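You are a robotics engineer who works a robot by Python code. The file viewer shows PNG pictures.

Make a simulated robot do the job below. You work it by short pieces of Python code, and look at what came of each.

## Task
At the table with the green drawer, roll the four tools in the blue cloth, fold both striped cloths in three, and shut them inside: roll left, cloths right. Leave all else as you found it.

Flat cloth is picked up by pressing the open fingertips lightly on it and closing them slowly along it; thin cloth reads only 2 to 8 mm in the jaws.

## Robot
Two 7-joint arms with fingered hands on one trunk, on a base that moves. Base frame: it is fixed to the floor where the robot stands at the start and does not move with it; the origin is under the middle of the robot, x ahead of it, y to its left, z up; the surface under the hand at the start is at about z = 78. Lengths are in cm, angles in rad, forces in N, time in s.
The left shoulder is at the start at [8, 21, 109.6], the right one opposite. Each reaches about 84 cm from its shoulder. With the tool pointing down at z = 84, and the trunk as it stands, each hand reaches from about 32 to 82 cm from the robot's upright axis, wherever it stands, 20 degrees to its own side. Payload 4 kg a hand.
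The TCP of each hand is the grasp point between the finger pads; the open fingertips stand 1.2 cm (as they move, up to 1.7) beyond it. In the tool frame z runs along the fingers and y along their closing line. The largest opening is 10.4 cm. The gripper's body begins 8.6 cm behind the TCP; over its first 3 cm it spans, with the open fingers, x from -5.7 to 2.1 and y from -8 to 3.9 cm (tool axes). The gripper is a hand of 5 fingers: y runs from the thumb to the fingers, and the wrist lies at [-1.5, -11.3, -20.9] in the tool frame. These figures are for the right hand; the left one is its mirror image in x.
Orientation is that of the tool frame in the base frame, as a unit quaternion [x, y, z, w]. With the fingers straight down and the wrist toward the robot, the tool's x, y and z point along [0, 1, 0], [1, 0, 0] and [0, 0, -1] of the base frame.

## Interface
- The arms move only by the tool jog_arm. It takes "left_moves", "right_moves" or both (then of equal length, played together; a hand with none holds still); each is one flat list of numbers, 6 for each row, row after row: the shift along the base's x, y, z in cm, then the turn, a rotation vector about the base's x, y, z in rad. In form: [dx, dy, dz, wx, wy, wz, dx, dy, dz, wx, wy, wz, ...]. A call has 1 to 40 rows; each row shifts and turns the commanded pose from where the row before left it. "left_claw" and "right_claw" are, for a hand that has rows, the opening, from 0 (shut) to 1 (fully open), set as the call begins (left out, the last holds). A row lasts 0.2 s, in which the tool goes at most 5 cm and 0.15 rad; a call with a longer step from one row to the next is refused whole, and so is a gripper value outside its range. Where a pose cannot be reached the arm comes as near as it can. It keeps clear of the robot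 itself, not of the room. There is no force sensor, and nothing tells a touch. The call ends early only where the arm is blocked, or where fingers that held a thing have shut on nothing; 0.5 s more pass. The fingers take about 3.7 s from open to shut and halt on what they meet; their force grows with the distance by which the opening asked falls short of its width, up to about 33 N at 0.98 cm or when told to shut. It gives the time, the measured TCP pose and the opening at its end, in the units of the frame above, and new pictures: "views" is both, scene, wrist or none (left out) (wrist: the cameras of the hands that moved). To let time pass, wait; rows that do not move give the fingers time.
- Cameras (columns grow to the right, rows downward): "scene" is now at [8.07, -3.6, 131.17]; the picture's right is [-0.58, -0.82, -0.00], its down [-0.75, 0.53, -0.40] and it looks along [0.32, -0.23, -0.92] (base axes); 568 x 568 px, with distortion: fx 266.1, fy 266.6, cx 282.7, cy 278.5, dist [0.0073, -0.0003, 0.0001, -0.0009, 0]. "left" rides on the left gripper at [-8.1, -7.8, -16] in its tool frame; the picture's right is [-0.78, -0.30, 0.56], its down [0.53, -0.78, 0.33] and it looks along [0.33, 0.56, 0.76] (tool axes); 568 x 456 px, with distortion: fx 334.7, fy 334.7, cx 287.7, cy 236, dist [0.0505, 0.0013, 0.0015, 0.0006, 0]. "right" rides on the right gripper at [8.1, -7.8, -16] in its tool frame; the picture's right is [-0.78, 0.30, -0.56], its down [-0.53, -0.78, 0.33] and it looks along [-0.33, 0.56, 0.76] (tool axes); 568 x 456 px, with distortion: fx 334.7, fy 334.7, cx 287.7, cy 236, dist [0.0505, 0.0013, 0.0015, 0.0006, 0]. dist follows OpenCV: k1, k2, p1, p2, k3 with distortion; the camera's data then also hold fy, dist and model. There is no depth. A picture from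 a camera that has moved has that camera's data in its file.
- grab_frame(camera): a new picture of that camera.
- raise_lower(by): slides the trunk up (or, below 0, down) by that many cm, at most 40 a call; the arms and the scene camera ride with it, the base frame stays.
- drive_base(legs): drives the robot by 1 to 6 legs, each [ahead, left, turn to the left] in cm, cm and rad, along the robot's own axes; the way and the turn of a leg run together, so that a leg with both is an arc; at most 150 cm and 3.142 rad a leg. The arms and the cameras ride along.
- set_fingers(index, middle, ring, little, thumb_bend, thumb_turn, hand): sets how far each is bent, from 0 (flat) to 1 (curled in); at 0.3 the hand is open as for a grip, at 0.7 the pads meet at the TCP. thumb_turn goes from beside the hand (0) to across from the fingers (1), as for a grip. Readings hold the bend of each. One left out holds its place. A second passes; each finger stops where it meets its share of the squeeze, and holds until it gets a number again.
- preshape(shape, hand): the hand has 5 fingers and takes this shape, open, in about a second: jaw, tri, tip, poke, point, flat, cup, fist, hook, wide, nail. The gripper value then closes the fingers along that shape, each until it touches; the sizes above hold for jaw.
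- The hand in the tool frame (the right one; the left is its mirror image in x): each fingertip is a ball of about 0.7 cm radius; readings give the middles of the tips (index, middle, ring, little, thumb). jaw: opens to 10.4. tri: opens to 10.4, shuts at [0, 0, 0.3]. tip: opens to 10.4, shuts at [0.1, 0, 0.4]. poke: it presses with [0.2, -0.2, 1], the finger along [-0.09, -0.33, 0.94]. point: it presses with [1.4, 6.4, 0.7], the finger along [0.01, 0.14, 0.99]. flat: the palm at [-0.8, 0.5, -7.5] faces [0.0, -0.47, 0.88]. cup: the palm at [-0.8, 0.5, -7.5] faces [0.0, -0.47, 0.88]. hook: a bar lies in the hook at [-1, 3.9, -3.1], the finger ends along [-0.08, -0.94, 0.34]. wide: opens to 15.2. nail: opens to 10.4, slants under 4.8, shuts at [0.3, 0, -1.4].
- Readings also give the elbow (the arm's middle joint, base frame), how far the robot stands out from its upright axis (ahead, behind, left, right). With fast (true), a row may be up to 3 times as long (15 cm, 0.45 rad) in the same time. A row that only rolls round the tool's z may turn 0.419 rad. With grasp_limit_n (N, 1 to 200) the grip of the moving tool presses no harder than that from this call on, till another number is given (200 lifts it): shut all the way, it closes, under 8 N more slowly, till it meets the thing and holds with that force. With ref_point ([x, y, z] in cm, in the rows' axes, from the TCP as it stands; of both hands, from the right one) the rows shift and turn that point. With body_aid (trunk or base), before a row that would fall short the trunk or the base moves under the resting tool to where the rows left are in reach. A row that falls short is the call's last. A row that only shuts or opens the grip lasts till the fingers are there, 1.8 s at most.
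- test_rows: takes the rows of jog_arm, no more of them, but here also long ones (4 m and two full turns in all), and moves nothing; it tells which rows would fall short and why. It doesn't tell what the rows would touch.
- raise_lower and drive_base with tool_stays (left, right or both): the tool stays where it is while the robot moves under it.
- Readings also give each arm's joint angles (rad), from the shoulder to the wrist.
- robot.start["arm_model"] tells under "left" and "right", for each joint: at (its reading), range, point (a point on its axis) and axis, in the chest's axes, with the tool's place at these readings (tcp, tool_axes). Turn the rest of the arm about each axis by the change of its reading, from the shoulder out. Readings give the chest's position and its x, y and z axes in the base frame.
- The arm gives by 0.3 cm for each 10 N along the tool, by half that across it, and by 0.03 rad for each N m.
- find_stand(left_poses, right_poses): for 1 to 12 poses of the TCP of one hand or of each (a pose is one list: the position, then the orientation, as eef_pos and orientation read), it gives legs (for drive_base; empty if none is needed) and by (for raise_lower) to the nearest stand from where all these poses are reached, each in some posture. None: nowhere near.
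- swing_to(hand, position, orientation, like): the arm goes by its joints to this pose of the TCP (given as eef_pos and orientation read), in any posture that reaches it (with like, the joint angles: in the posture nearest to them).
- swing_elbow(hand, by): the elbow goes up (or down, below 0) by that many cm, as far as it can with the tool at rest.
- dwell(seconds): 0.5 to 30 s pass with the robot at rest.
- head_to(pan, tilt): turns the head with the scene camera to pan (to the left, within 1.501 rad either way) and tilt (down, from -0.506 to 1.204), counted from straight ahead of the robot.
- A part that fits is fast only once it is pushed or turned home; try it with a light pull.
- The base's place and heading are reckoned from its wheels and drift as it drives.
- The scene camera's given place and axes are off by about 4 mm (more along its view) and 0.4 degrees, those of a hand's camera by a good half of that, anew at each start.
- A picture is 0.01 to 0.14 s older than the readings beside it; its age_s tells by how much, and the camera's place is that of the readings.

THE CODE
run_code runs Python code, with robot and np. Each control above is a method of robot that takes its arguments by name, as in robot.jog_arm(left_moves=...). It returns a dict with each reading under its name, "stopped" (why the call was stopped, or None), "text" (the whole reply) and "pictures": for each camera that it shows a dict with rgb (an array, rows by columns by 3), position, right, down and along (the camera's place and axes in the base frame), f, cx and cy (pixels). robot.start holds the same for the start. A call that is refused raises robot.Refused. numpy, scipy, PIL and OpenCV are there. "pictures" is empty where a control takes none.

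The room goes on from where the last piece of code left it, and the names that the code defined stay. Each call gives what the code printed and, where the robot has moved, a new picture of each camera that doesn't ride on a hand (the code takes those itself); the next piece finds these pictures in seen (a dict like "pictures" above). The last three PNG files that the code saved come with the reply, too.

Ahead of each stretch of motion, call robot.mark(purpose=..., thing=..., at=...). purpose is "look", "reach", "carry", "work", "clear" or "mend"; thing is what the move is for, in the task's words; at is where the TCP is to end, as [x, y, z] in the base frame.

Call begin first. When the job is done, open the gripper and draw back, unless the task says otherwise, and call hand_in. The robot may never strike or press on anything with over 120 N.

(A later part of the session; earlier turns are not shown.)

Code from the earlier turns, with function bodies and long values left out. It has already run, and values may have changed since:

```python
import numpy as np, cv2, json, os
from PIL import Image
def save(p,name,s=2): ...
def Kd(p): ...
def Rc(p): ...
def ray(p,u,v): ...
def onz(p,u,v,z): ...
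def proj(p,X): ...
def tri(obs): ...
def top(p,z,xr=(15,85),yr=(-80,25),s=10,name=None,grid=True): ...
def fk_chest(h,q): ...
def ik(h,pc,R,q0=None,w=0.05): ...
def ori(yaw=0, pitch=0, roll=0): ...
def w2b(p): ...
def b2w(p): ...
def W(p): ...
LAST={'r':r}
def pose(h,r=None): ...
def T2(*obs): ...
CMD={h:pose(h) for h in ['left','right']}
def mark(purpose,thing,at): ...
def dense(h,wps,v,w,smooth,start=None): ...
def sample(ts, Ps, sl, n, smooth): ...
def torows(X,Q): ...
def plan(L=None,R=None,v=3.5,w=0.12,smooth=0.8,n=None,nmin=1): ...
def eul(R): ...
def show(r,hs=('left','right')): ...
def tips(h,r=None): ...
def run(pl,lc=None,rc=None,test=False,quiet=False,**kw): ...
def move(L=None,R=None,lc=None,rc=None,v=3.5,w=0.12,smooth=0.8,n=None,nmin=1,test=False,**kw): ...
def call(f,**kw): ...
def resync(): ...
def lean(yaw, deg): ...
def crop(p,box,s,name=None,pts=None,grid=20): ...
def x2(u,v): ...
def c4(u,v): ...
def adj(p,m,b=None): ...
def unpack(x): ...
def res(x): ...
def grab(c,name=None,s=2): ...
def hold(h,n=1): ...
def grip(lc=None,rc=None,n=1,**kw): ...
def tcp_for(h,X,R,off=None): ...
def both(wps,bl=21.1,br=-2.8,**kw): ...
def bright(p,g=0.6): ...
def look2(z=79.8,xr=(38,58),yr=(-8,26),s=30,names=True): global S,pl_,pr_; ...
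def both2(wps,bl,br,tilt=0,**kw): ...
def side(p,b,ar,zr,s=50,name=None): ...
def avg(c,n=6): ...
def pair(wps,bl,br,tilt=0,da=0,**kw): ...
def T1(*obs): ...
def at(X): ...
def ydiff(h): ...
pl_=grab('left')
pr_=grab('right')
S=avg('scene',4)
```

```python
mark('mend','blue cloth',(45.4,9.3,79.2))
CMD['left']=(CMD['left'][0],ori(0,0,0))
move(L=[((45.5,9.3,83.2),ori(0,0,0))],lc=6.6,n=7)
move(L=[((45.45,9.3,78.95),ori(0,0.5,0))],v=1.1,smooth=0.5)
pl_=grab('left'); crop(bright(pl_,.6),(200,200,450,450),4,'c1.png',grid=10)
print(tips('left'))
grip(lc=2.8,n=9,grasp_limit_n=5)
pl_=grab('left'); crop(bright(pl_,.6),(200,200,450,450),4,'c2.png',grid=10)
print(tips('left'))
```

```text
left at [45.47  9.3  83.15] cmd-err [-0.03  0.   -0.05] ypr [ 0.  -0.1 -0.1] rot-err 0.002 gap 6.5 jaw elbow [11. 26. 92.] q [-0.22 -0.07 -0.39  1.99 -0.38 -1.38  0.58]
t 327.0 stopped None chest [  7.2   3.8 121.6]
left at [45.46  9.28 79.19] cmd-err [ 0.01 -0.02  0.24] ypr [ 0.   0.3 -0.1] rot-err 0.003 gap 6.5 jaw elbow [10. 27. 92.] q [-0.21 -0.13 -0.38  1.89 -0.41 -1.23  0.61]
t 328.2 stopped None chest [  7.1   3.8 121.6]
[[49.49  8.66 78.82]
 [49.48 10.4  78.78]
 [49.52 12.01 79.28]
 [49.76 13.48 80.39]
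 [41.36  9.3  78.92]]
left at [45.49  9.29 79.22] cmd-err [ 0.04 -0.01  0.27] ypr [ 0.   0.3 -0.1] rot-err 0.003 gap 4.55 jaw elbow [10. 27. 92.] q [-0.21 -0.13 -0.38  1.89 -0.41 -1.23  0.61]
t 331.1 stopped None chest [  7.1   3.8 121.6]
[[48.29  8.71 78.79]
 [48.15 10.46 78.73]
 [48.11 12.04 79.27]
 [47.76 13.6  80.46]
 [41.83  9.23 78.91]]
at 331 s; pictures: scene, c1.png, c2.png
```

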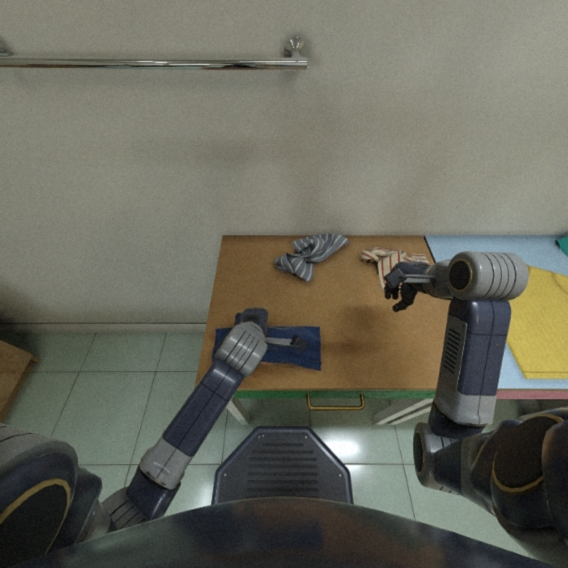

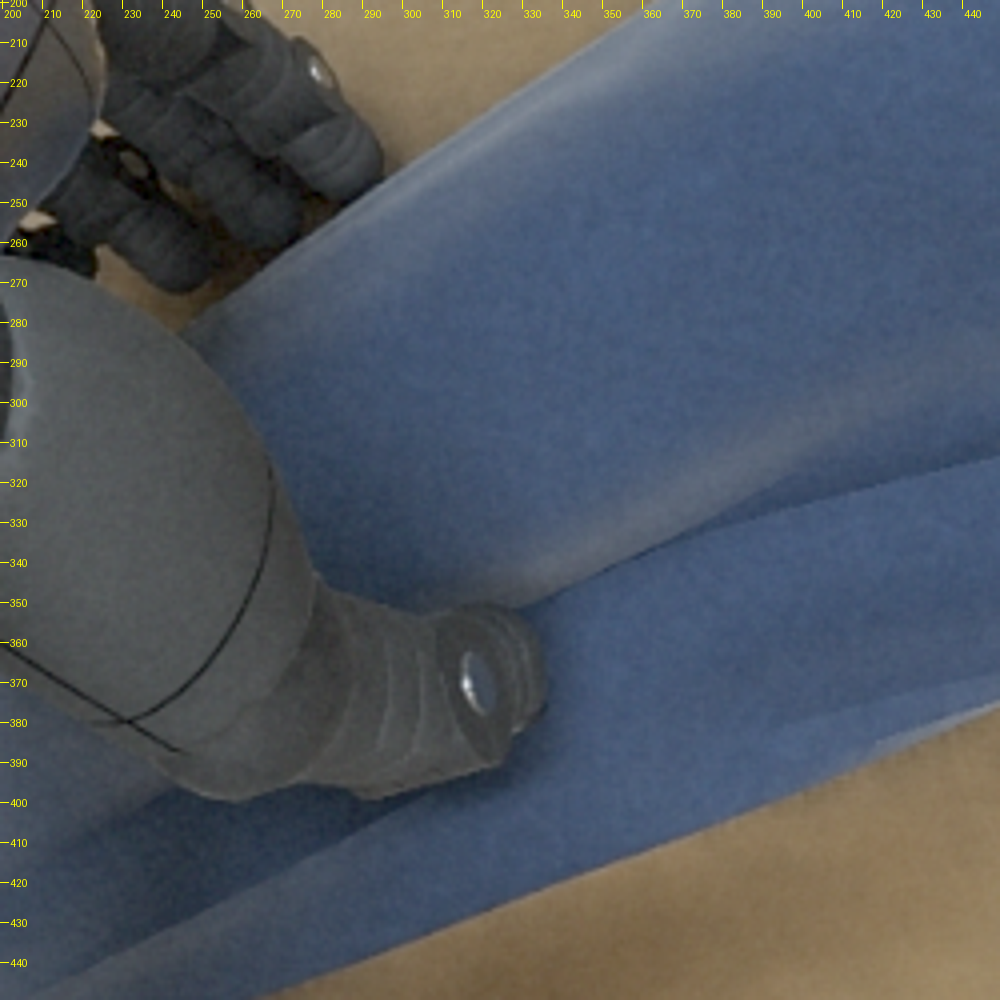

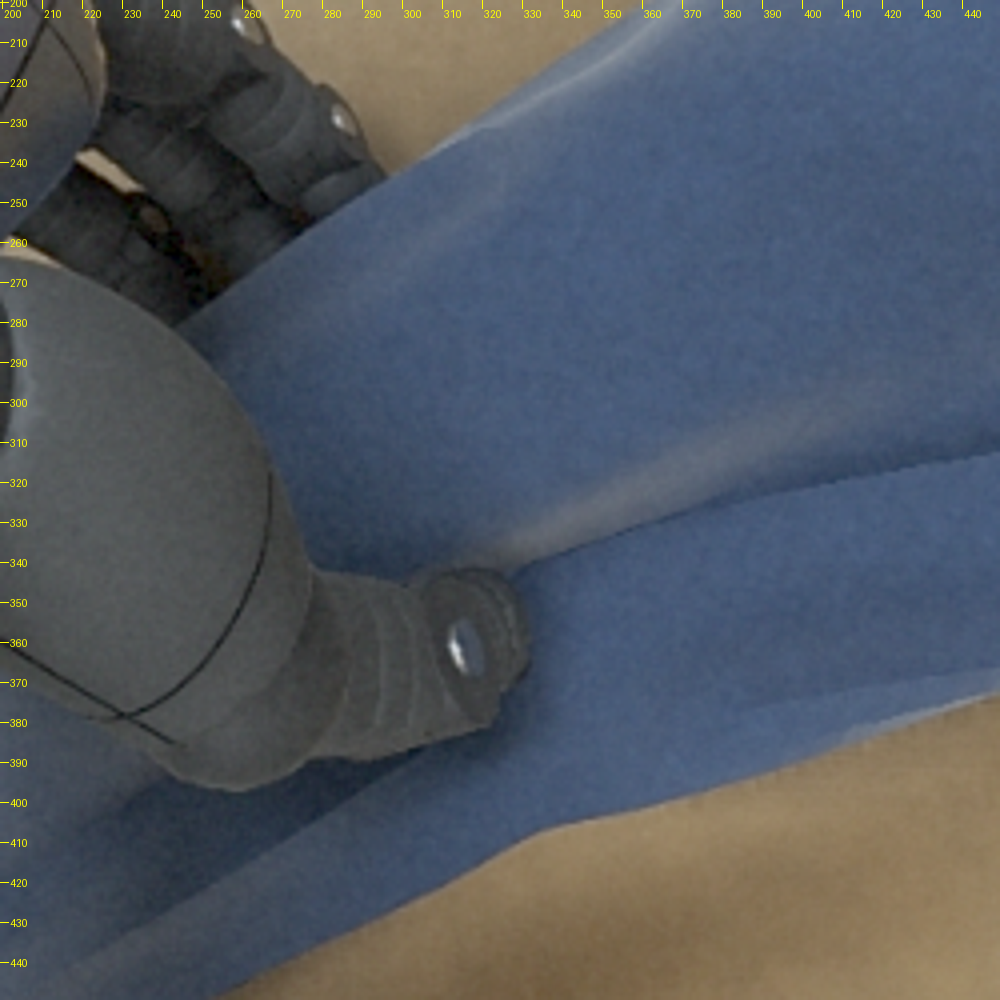

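```python
mark('work','blue cloth',(45.6,9.4,82.5))
move(L=[((45.5,9.3,80.3),ori(0,0.5,0),0.4),((45.7,9.4,82.5),ori(0,0.5,0),0.8)],v=0.8,smooth=0.5)
pl_=grab('left'); save(bright(pl_,.7),'left.png')
S=avg('scene',4)
crop(bright(S,.6),(190,290,340,390),7,'c1.png',grid=10)
print(tips('left'))
```

```text
STOPPED time: 333.6
left_eef_pos: [46.16, -6.62, 82.48]
left_orientation: [0.818, 0.575, 0.001, 0.003]
left_finger_gap: 2.76
left_shape: jaw
left_bend: [0.6, 0.6, 0.59, 0.6, 0.59, 1.0]
left_fingertips: [[-0.66, 2.08, 0.39], [1.15, 2.01, 0.37], [2.86, 2.21, 0.04], [4.23, 2.21, -1.2], [0.02, -2.2, 0.32]]
left_joint angles: [-0.215, -0.084, -0.387, 1.974, -0.389, -1.346, 0.578]
left_elbow: [19.4, 21.2, 91.9]
right_eef_pos: [37.87, -36.0, 93.07]
right_orientation: [0.815, 0.576, -0.015, -0.054]
right_finger_gap: 1.9
right_shape: tri
right_bend: [0.63, 0.63, 0.95, 0.96, 0.62, 1.0]
right_fingertips: [[0.88, 1.58, 0.4], [-0.92, 1.58, 0.39], [-2.54, -0.75, -5.45], [-3.57, -0.82, -6.21], [0.03, -1.74, 0.28]]
right_joint angles: [0.773, 0.283, -0.583, 2.138, 0.284, -1.824, -0.016]
right_elbow: [10.1, -27.8, 92.3]
left joints allow a turn about the tool's z of: [4.363, -1.047]
trunk travel left (down, up): [-59.1, 24.9]
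robot x, y, heading: [7.63, 1.46, -0.351]
stands out: [47.0, 27.0, 30.0, 32.0]
chest position: [8.05, 1.17, 121.61]
chest axes: [[0.9391, -0.3436, -0.0015], [0.3436, 0.9391, 0.0004], [0.0013, -0.0009, 1.0]]
head pan, tilt: [0.002, 0.951]
stopped in row 8 (left hand): the held thing left the tool; the commanded pose is now the measured one
left at [45.67  9.43 82.48] cmd-err [-0.03  0.03 -0.02] ypr [ 0.   0.3 -0.1] rot-err 0.003 gap 2.76 jaw elbow [11. 27. 92.] q [-0.22 -0.08 -0.39  1.97 -0.39 -1.35  0.58]
t 333.6 stopped stopped in row 8 (left hand): the held thing left the tool; the commanded pose is now the measured one chest [  7.2   3.8 121.6]
[[47.75  8.77 82.1 ]
 [47.68 10.58 82.12]
 [47.88 12.29 82.45]
 [47.87 13.66 83.69]
 [43.47  9.45 82.15]]
at 334 s; pictures: scene, left.png, c1.png
```

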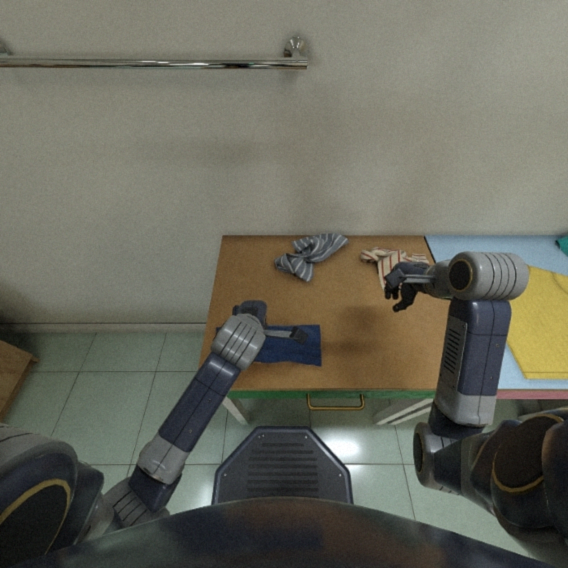

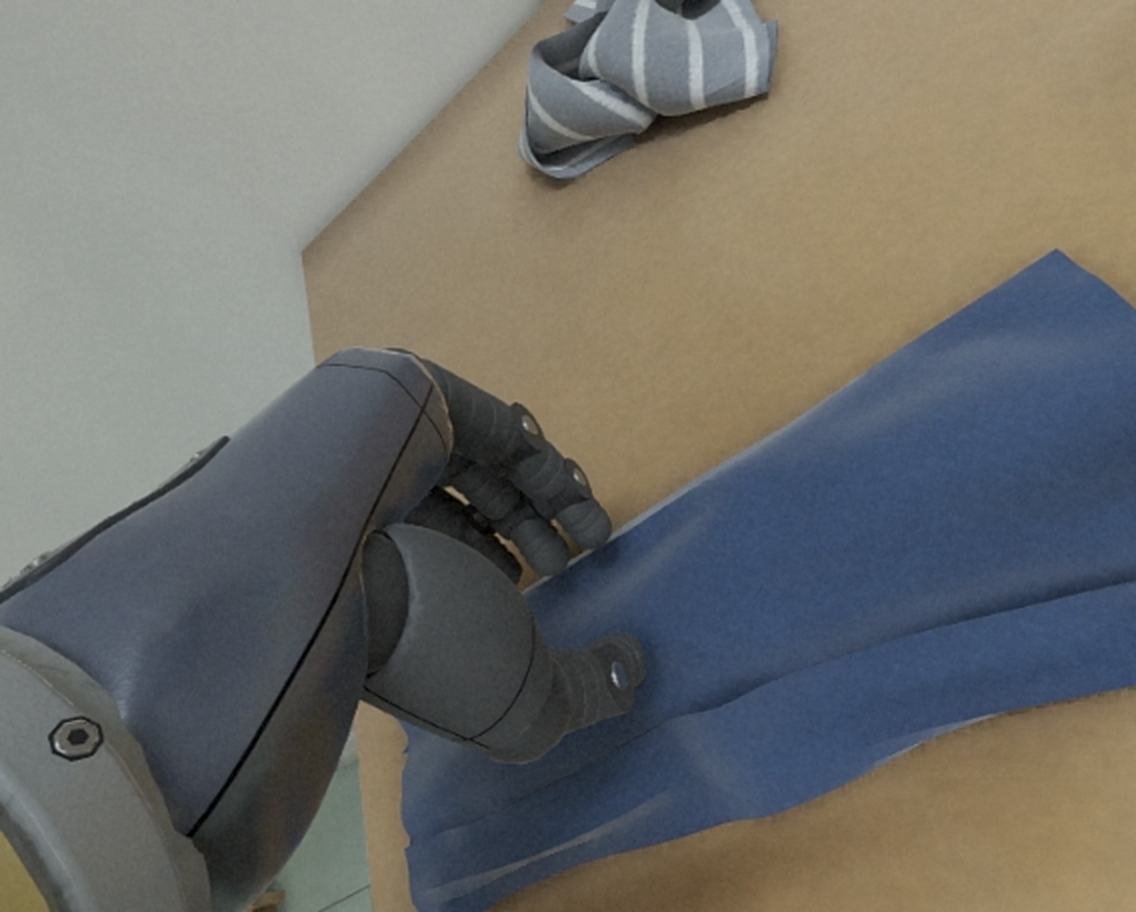

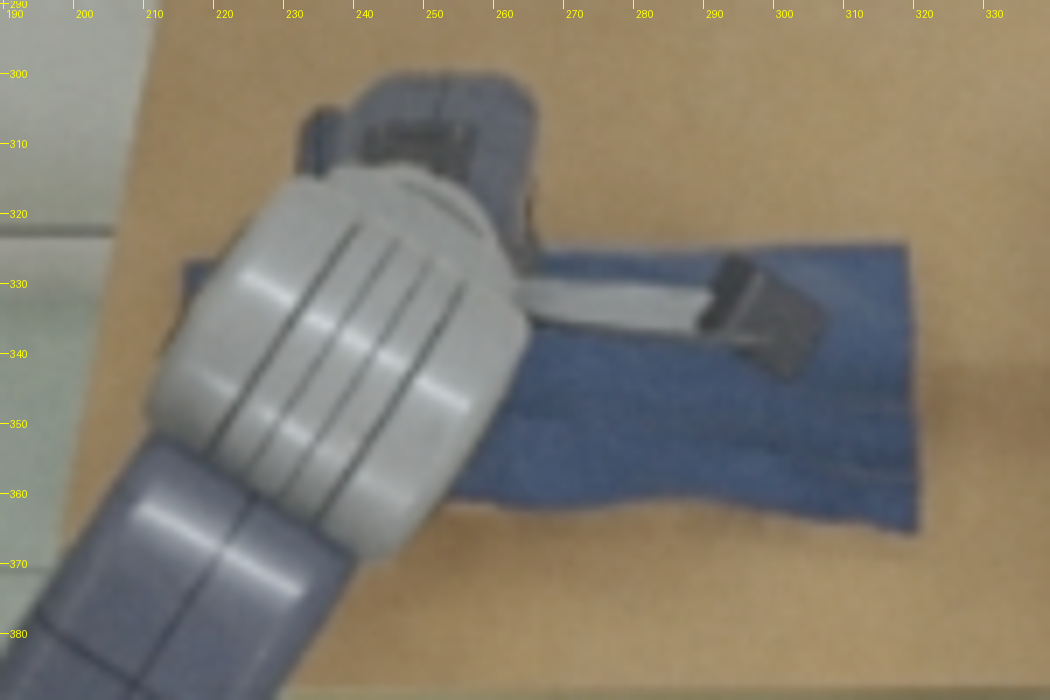

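```python
mark('mend','blue cloth',(45.2,19.4,84))
CMD['left']=(CMD['left'][0],ori(0,0,0))
move(L=[((45.6,12,85),ori(0,0,-1)),((45.2,19.4,85.5),ori(0,0,-2))],R=[((46.5,-12,90),ori(0,-3,2)),((45.2,-3.7,85.5),ori(0,0,2))],lc=3.4,rc=3.4,v=3,smooth=0.6)
call('preshape',shape='tri',hand='left')
print(LAST['r']['left_finger_gap'])
look2(z=79.0,xr=(35,53),yr=(-8,26))
```

```text
left at [45.22 19.34 85.52] cmd-err [ 0.02 -0.06  0.02] ypr [-0.1  0.1 -2.2] rot-err 0.005 gap 3.38 jaw elbow [ 7. 25. 93.] q [-0.03 -0.2  -0.12  2.18 -0.08 -1.33  0.15]
right at [45.05 -3.71 85.55] cmd-err [-0.15 -0.01  0.05] ypr [ 0.2 -0.1  2.3] rot-err 0.006 gap 3.34 tri elbow [  9. -16.  92.] q [ 0.42 -0.14 -0.89  2.09 -0.33 -1.39  0.39]
t 336.3 stopped None chest [  7.1   3.9 121.6]
9.83
at 337 s; pictures: scene, left.png, right.png, tl.png
```

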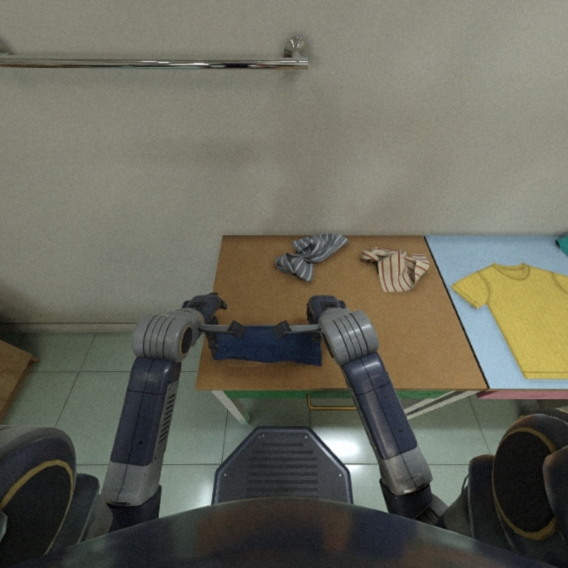

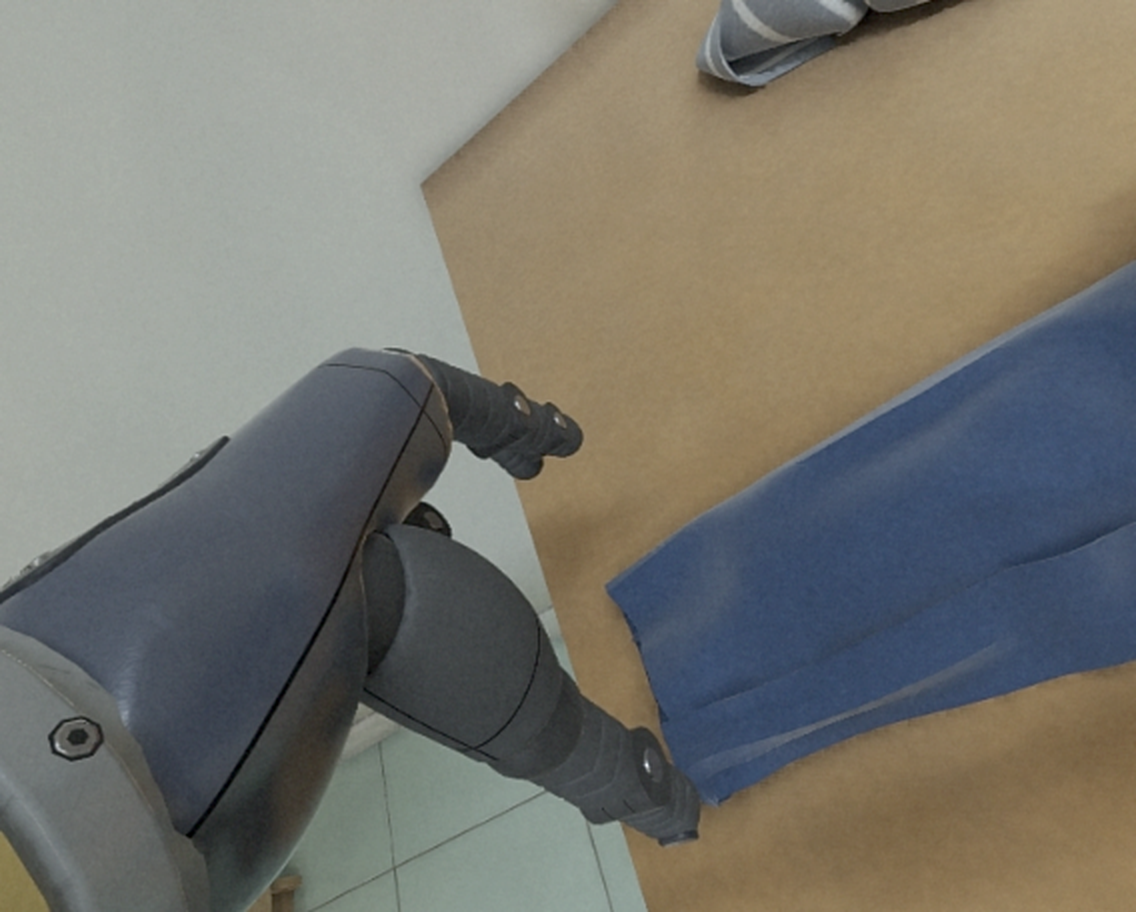

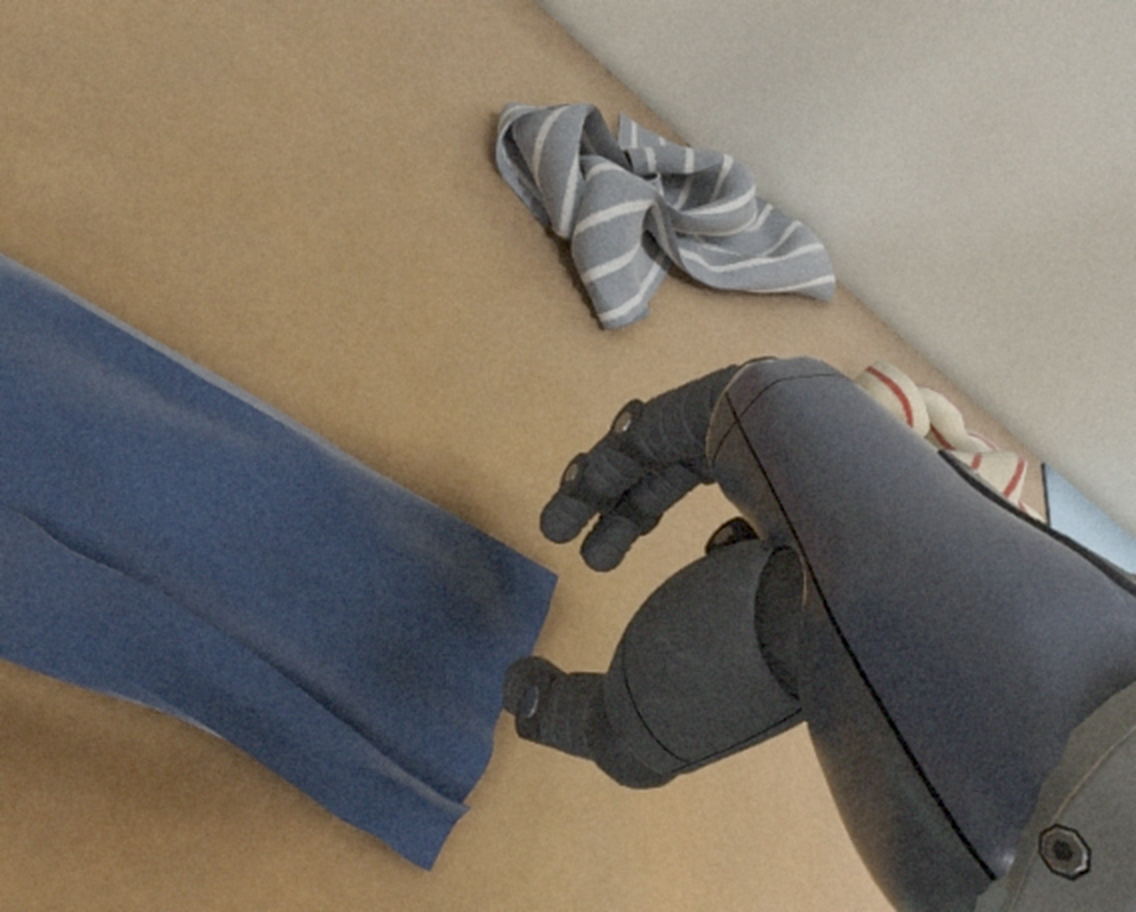

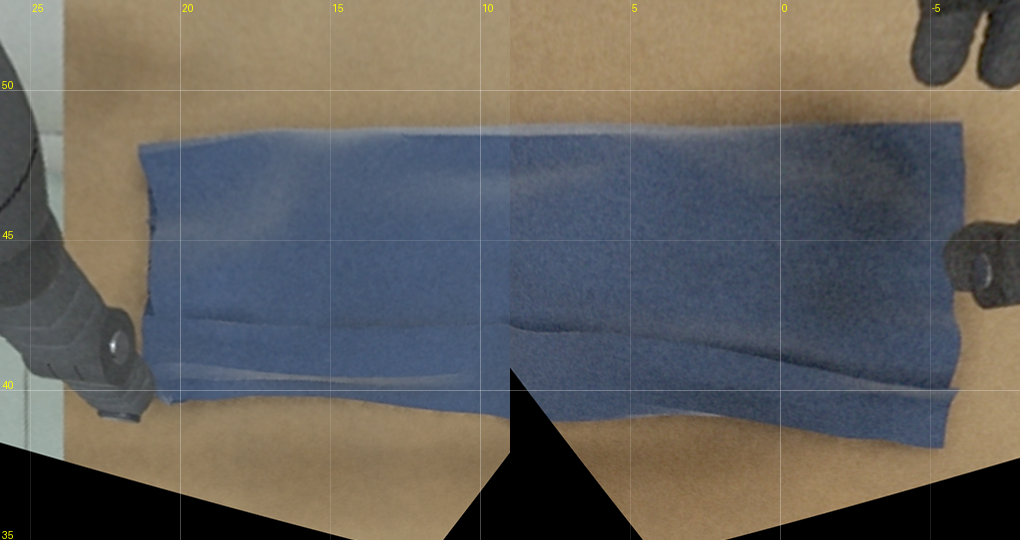

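```python
mark('reach','blue cloth',(45.6,19.4,78.9))
move(L=[((45.6,19.4,82),ori(0,0,-2))],R=[((45.9,-3.7,82),ori(0,0,2))],lc=2.9,rc=3.2,n=11)
move(L=[((45.6,19.4,78.95),ori(0,0.5,-2))],R=[((45.9,-3.7,78.95),ori(0,0.5,2))],v=1.0,smooth=0.5)
pl_=grab('left'); pr_=grab('right')
A=crop(bright(pl_,.6),(200,200,450,450),3); B_=crop(bright(pr_,.6),(120,200,370,450),3)
Image.fromarray(np.hstack([np.array(A),np.array(B_)])).save('c1.png')
mark('work','blue cloth',(45.6,19.4,78.9))
grip(lc=0,rc=0,n=10,grasp_limit_n=7)
print(ydiff('left'),ydiff('right'))
pl_=grab('left'); pr_=grab('right')
A=crop(bright(pl_,.6),(200,200,450,450),3); B_=crop(bright(pr_,.6),(120,200,370,450),3)
Image.fromarray(np.hstack([np.array(A),np.array(B_)])).save('c2.png')
```

```text
left at [45.56 19.37 82.01] cmd-err [-0.04 -0.03  0.01] ypr [-0.1  0.1 -2.2] rot-err 0.005 gap 3.02 tri elbow [ 6. 25. 93.] q [-0.02 -0.25 -0.12  2.08 -0.08 -1.19  0.15]
right at [45.73 -3.72 82.11] cmd-err [-0.17 -0.02  0.11] ypr [ 0.2 -0.1  2.3] rot-err 0.006 gap 3.2 tri elbow [  8. -15.  92.] q [ 0.43 -0.2  -0.84  2.   -0.34 -1.24  0.36]
t 339.8 stopped None chest [  7.1   3.9 121.6]
left at [45.57 19.38 79.32] cmd-err [-0.03 -0.02  0.37] ypr [-0.1  0.8 -2.2] rot-err 0.007 gap 2.91 tri elbow [ 5. 25. 93.] q [-0.02 -0.28 -0.11  2.01 -0.08 -1.07  0.15]
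right at [45.69 -3.73 79.28] cmd-err [-0.21 -0.03  0.33] ypr [0.2 0.5 2.3] rot-err 0.006 gap 3.21 tri elbow [  6. -14.  93.] q [ 0.46 -0.26 -0.82  1.93 -0.36 -1.11  0.34]
t 341.3 stopped None chest [  7.    3.9 121.6]
left at [45.61 19.33 79.39] cmd-err [ 0.01 -0.07  0.44] ypr [-0.2  1.1 -2.3] rot-err 0.012 gap 0.0 tri elbow [ 5. 25. 93.] q [-0.02 -0.28 -0.11  2.01 -0.08 -1.07  0.15]
right at [45.65 -3.66 79.34] cmd-err [-0.25  0.04  0.39] ypr [0.2 0.4 2.4] rot-err 0.008 gap 0.0 tri elbow [  6. -14.  93.] q [ 0.46 -0.26 -0.82  1.93 -0.36 -1.11  0.34]
t 345.4 stopped None chest [  7.    3.9 121.6]
1.51 1.52
at 345 s; pictures: scene, c1.png, c2.png
```

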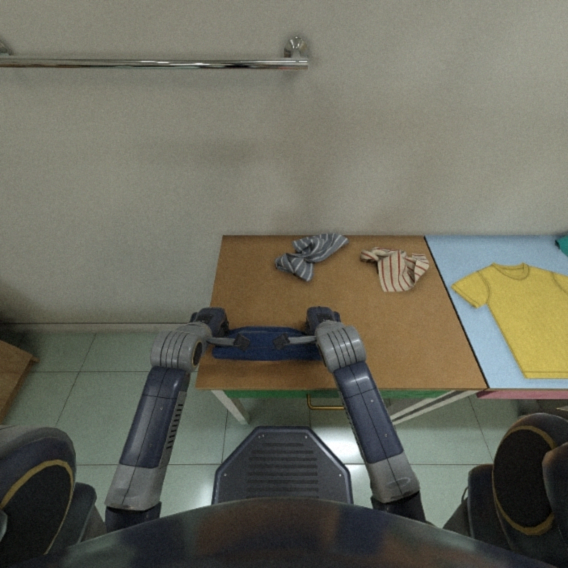

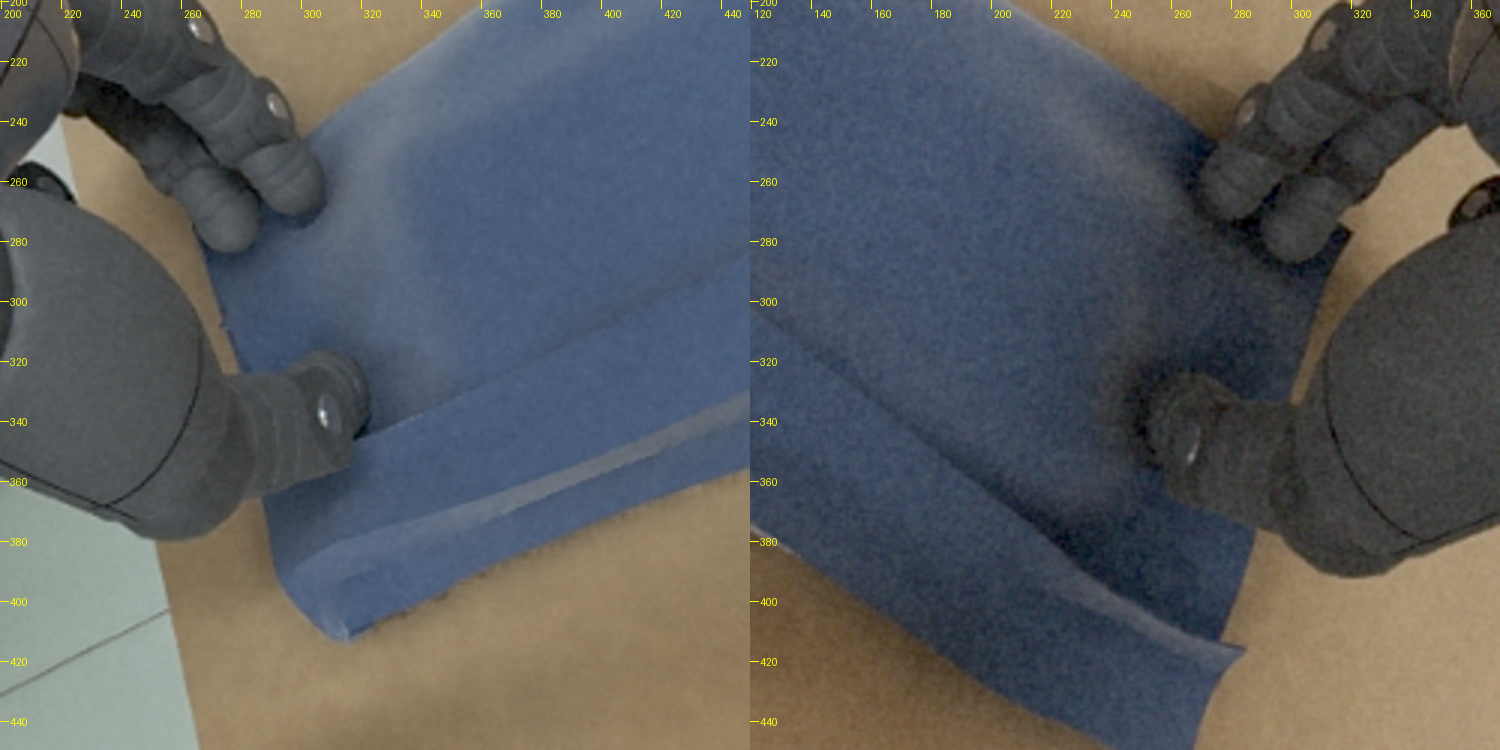

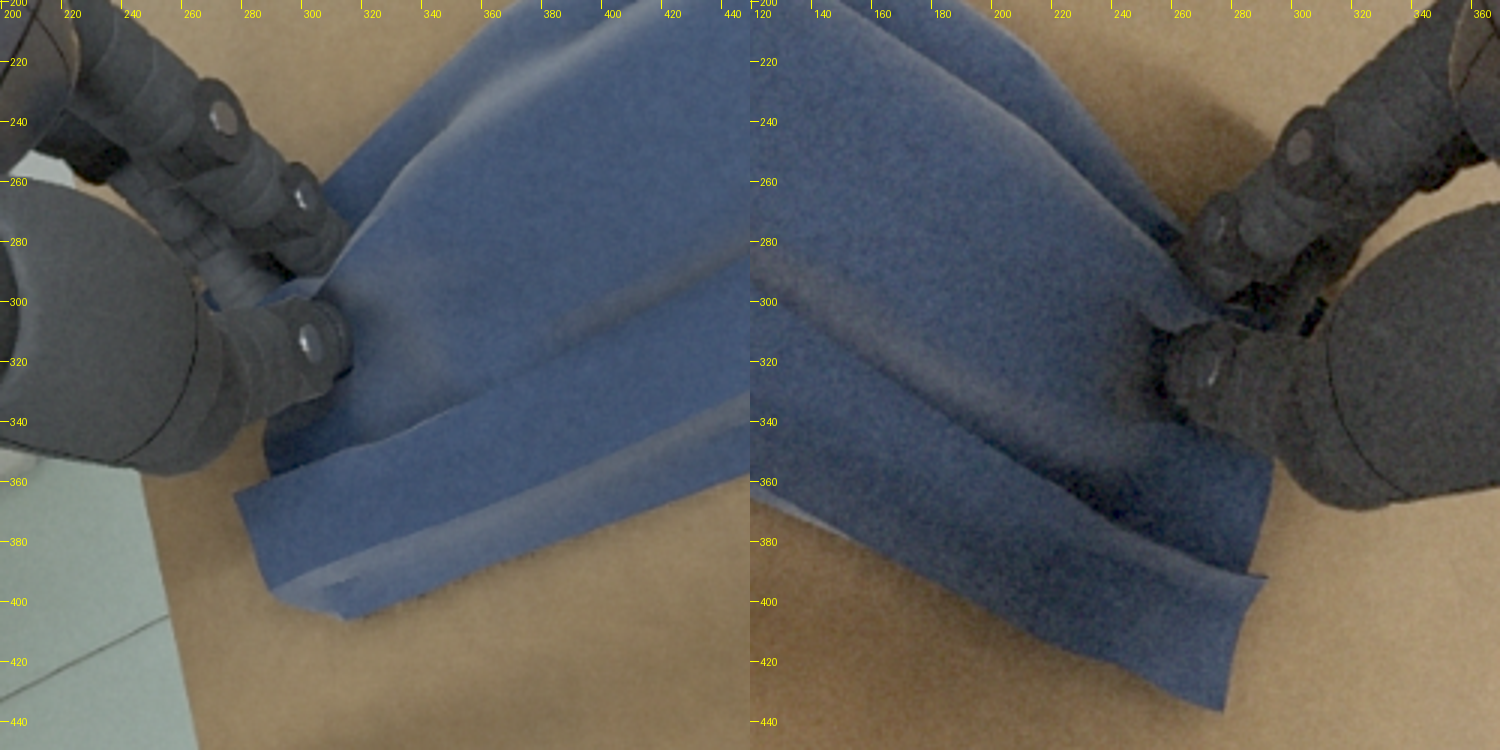

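```python
mark('work','blue cloth',(45.8,19.2,83))
move(L=[((45.7,19.2,83),ori(0,0.5,-2))],R=[((45.9,-3.5,83),ori(0,0.5,2))],v=0.7,smooth=0.6)
print(ydiff('left'),ydiff('right'))
look2(z=81,xr=(35,53),yr=(-8,26))
```

```text
left at [45.64 19.15 82.97] cmd-err [-0.06 -0.05 -0.03] ypr [-0.1  0.6 -2.2] rot-err 0.004 gap 0.0 tri elbow [ 6. 25. 93.] q [-0.03 -0.24 -0.12  2.11 -0.09 -1.22  0.16]
right at [45.73 -3.56 83.16] cmd-err [-0.17 -0.06  0.16] ypr [0.2 0.4 2.2] rot-err 0.005 gap 0.0 tri elbow [  8. -16.  92.] q [ 0.45 -0.18 -0.88  2.02 -0.35 -1.28  0.37]
t 347.1 stopped None chest [  7.1   3.9 121.6]
1.38 1.43
at 348 s; pictures: scene, left.png, right.png, tl.png
```

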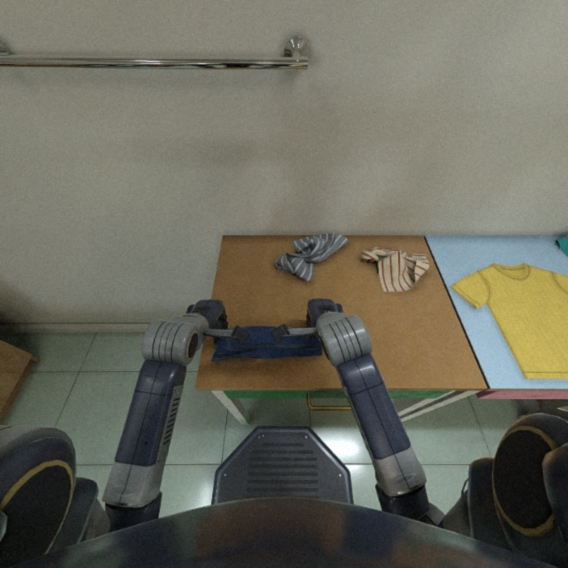

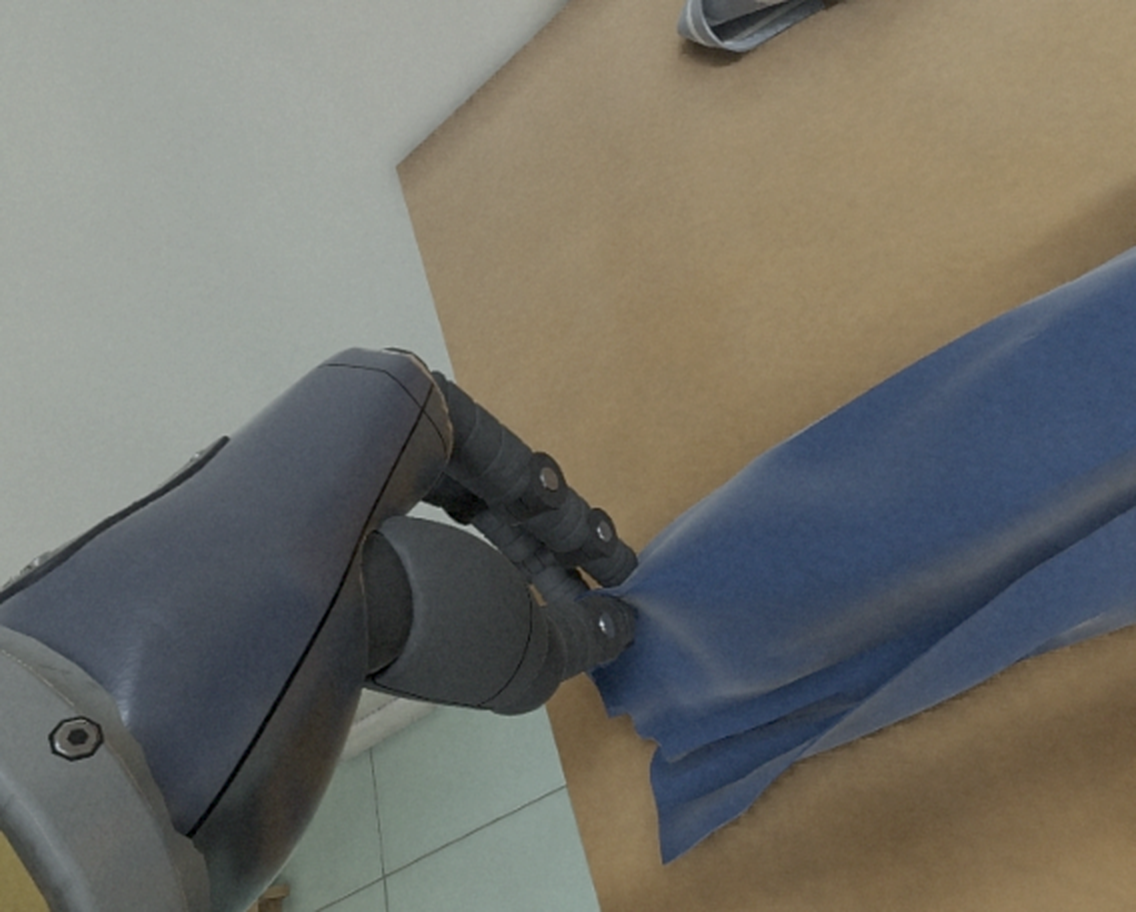

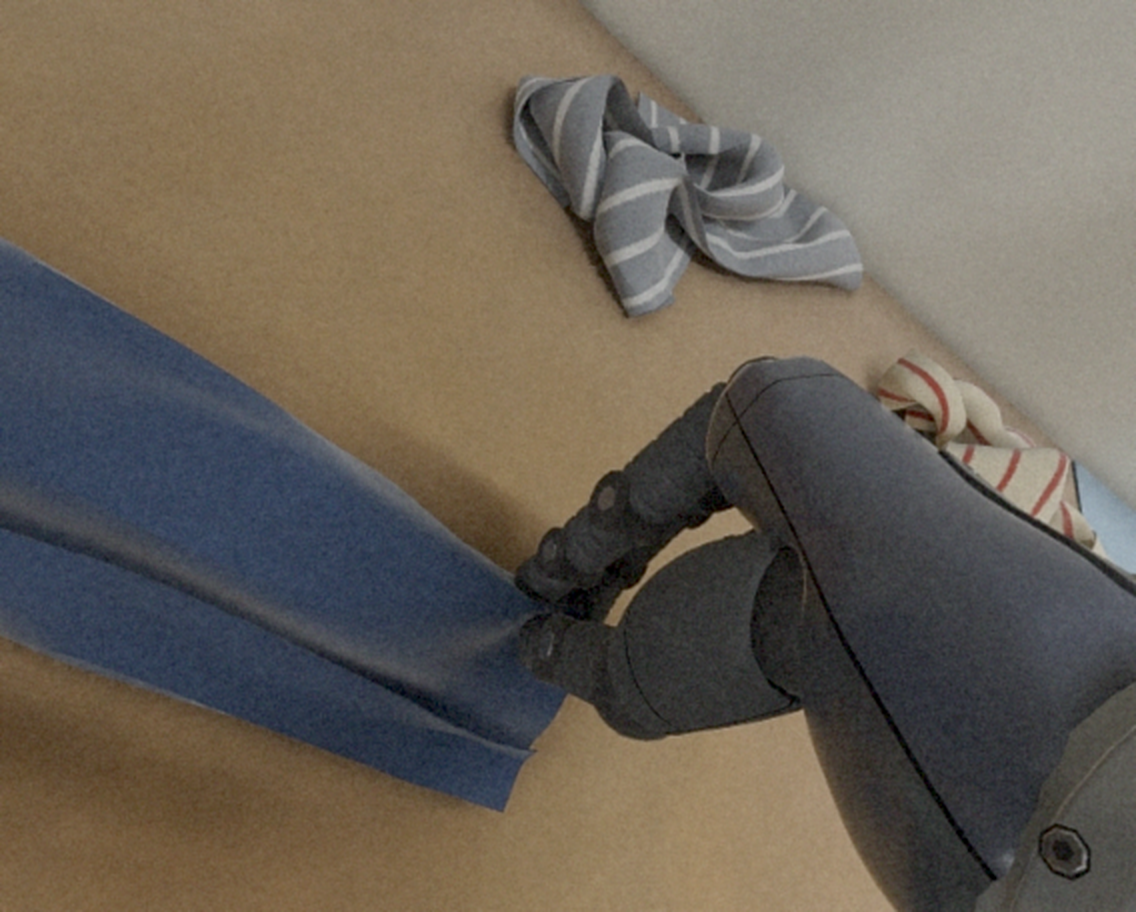

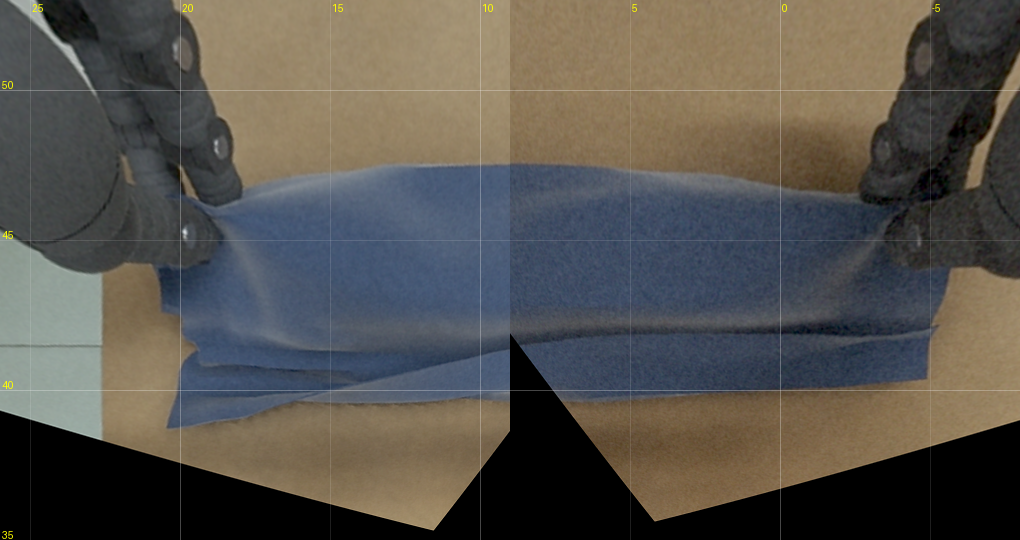

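```python
move(L=[((48,19.2,88.5),ori(0,3,-2))],R=[((48.2,-3.5,88.4),ori(0,3,2))],v=1.0,smooth=0.6)
print(ydiff('left'),ydiff('right'))
look2(z=86,xr=(37,55),yr=(-8,26))
S=avg('scene',4)
crop(bright(S,.6),(190,290,340,390),7,'tl.png',grid=10)
```

```text
left at [47.94 19.19 88.56] cmd-err [-0.06 -0.01  0.06] ypr [-0.1  3.4 -2. ] rot-err 0.007 gap 0.0 tri elbow [11. 25. 92.] q [-0.03 -0.08 -0.13  2.18 -0.09 -1.4   0.15]
right at [48.03 -3.53 88.43] cmd-err [-0.17 -0.03  0.03] ypr [0.1 2.8 2.1] rot-err 0.005 gap 0.0 tri elbow [ 15. -19.  92.] q [ 0.42  0.05 -0.95  2.09 -0.27 -1.48  0.48]
t 350.9 stopped None chest [  7.2   3.9 121.6]
1.36 1.43
at 355 s; pictures: scene, left.png, right.png, tl.png
```

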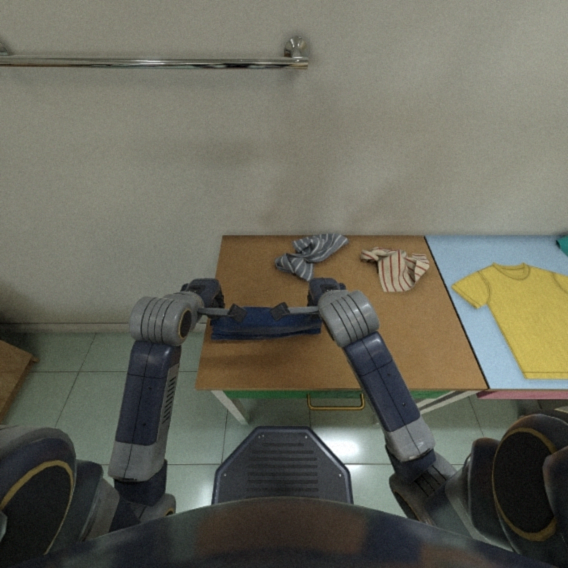

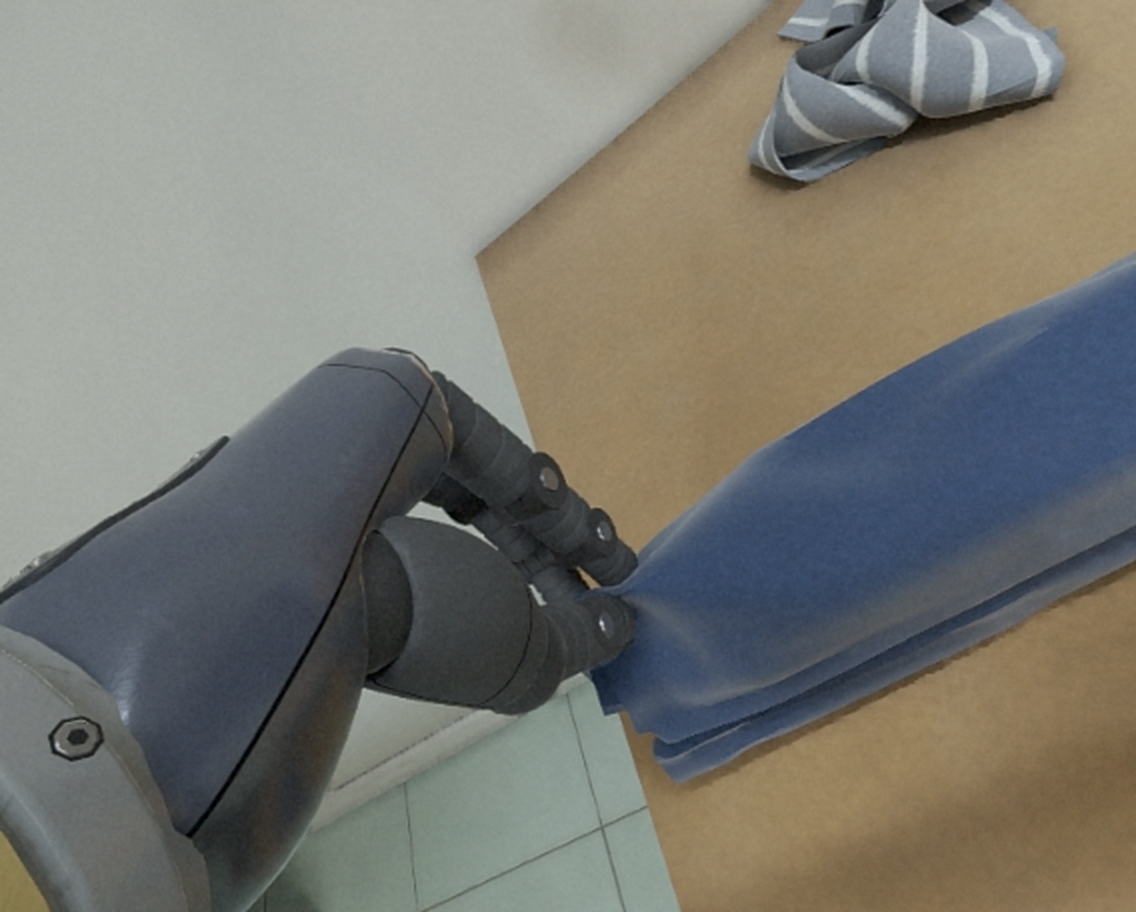

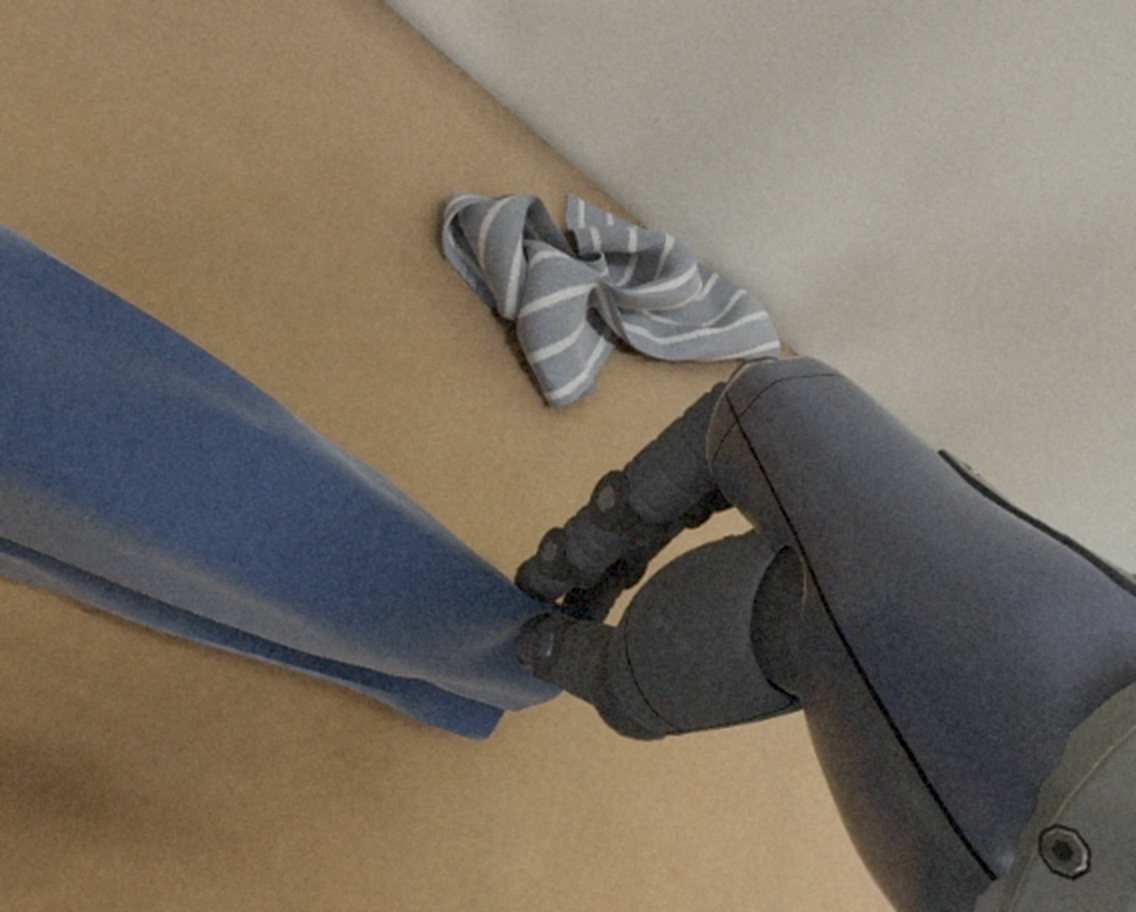

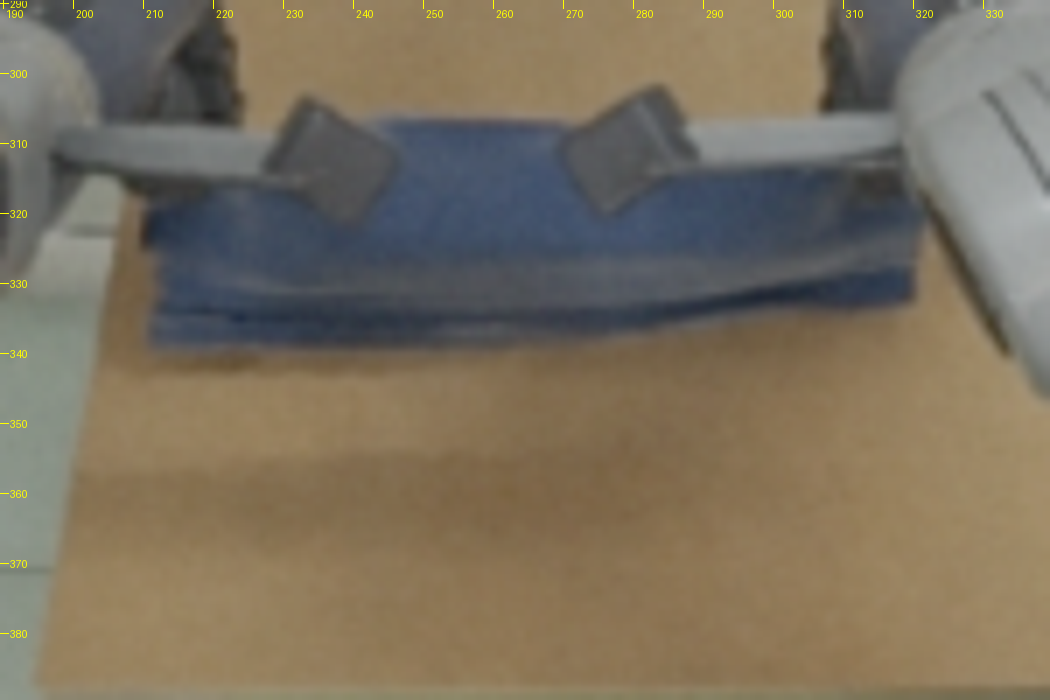

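```python
print(T1((S,210.6,339.4),(pl_,*x2(678,783))))
print(T1((S,320.2,332.6),(pr_,*x2(488,740))))
print(T1((S,209.5,324.5),(pl_,*x2(607,714))))
```

```text
(array([43.88, 21.62, 81.01]), [[0.1, 0.1], [-0.5, -0.2]])
(array([45.69, -5.9 , 80.87]), [[0.0, 0.0], [0.1, -0.0]])
(array([45.38, 20.95, 86.15]), [[0.3, 0.5], [-1.8, -1.3]])
at 355 s; pictures: none, as the robot has not moved
```

```python
mark('work','blue cloth',(45.5,19.6,84))
move(L=[((51.5,19.6,87.0),ori(0,10,-2)),((50.5,19.7,85.8),ori(0,12,-2)),((45.5,19.8,84.0),ori(0,10,-2))],
     R=[((51.3,-3.1,87.0),ori(0,10,2)),((50.3,-3.0,85.8),ori(0,12,2)),((45.3,-2.9,84.0),ori(0,10,2))],v=1.4,smooth=0.5)
print(ydiff('left'),ydiff('right'))
look2(z=82,xr=(37,55),yr=(-8,26))
S=avg('scene',4)
crop(bright(S,.6),(190,290,340,390),7,'tl.png',grid=10)
```

```text
left at [45.45 19.8  84.08] cmd-err [-0.05 -0.    0.08] ypr [-0.1 10.6 -2.1] rot-err 0.010 gap 0.0 tri elbow [ 2. 25. 95.] q [-0.02 -0.4  -0.11  2.16 -0.13 -0.94  0.16]
right at [45.12 -3.04 84.1 ] cmd-err [-0.18 -0.14  0.1 ] ypr [ 0.2 10.   2. ] rot-err 0.004 gap 0.0 tri elbow [  2. -13.  95.] q [ 0.42 -0.4  -0.83  2.07 -0.53 -0.99  0.36]
t 357.0 stopped None chest [  7.1   3.9 121.6]
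1.36 1.43
at 360 s; pictures: scene, left.png, right.png, tl.png
```

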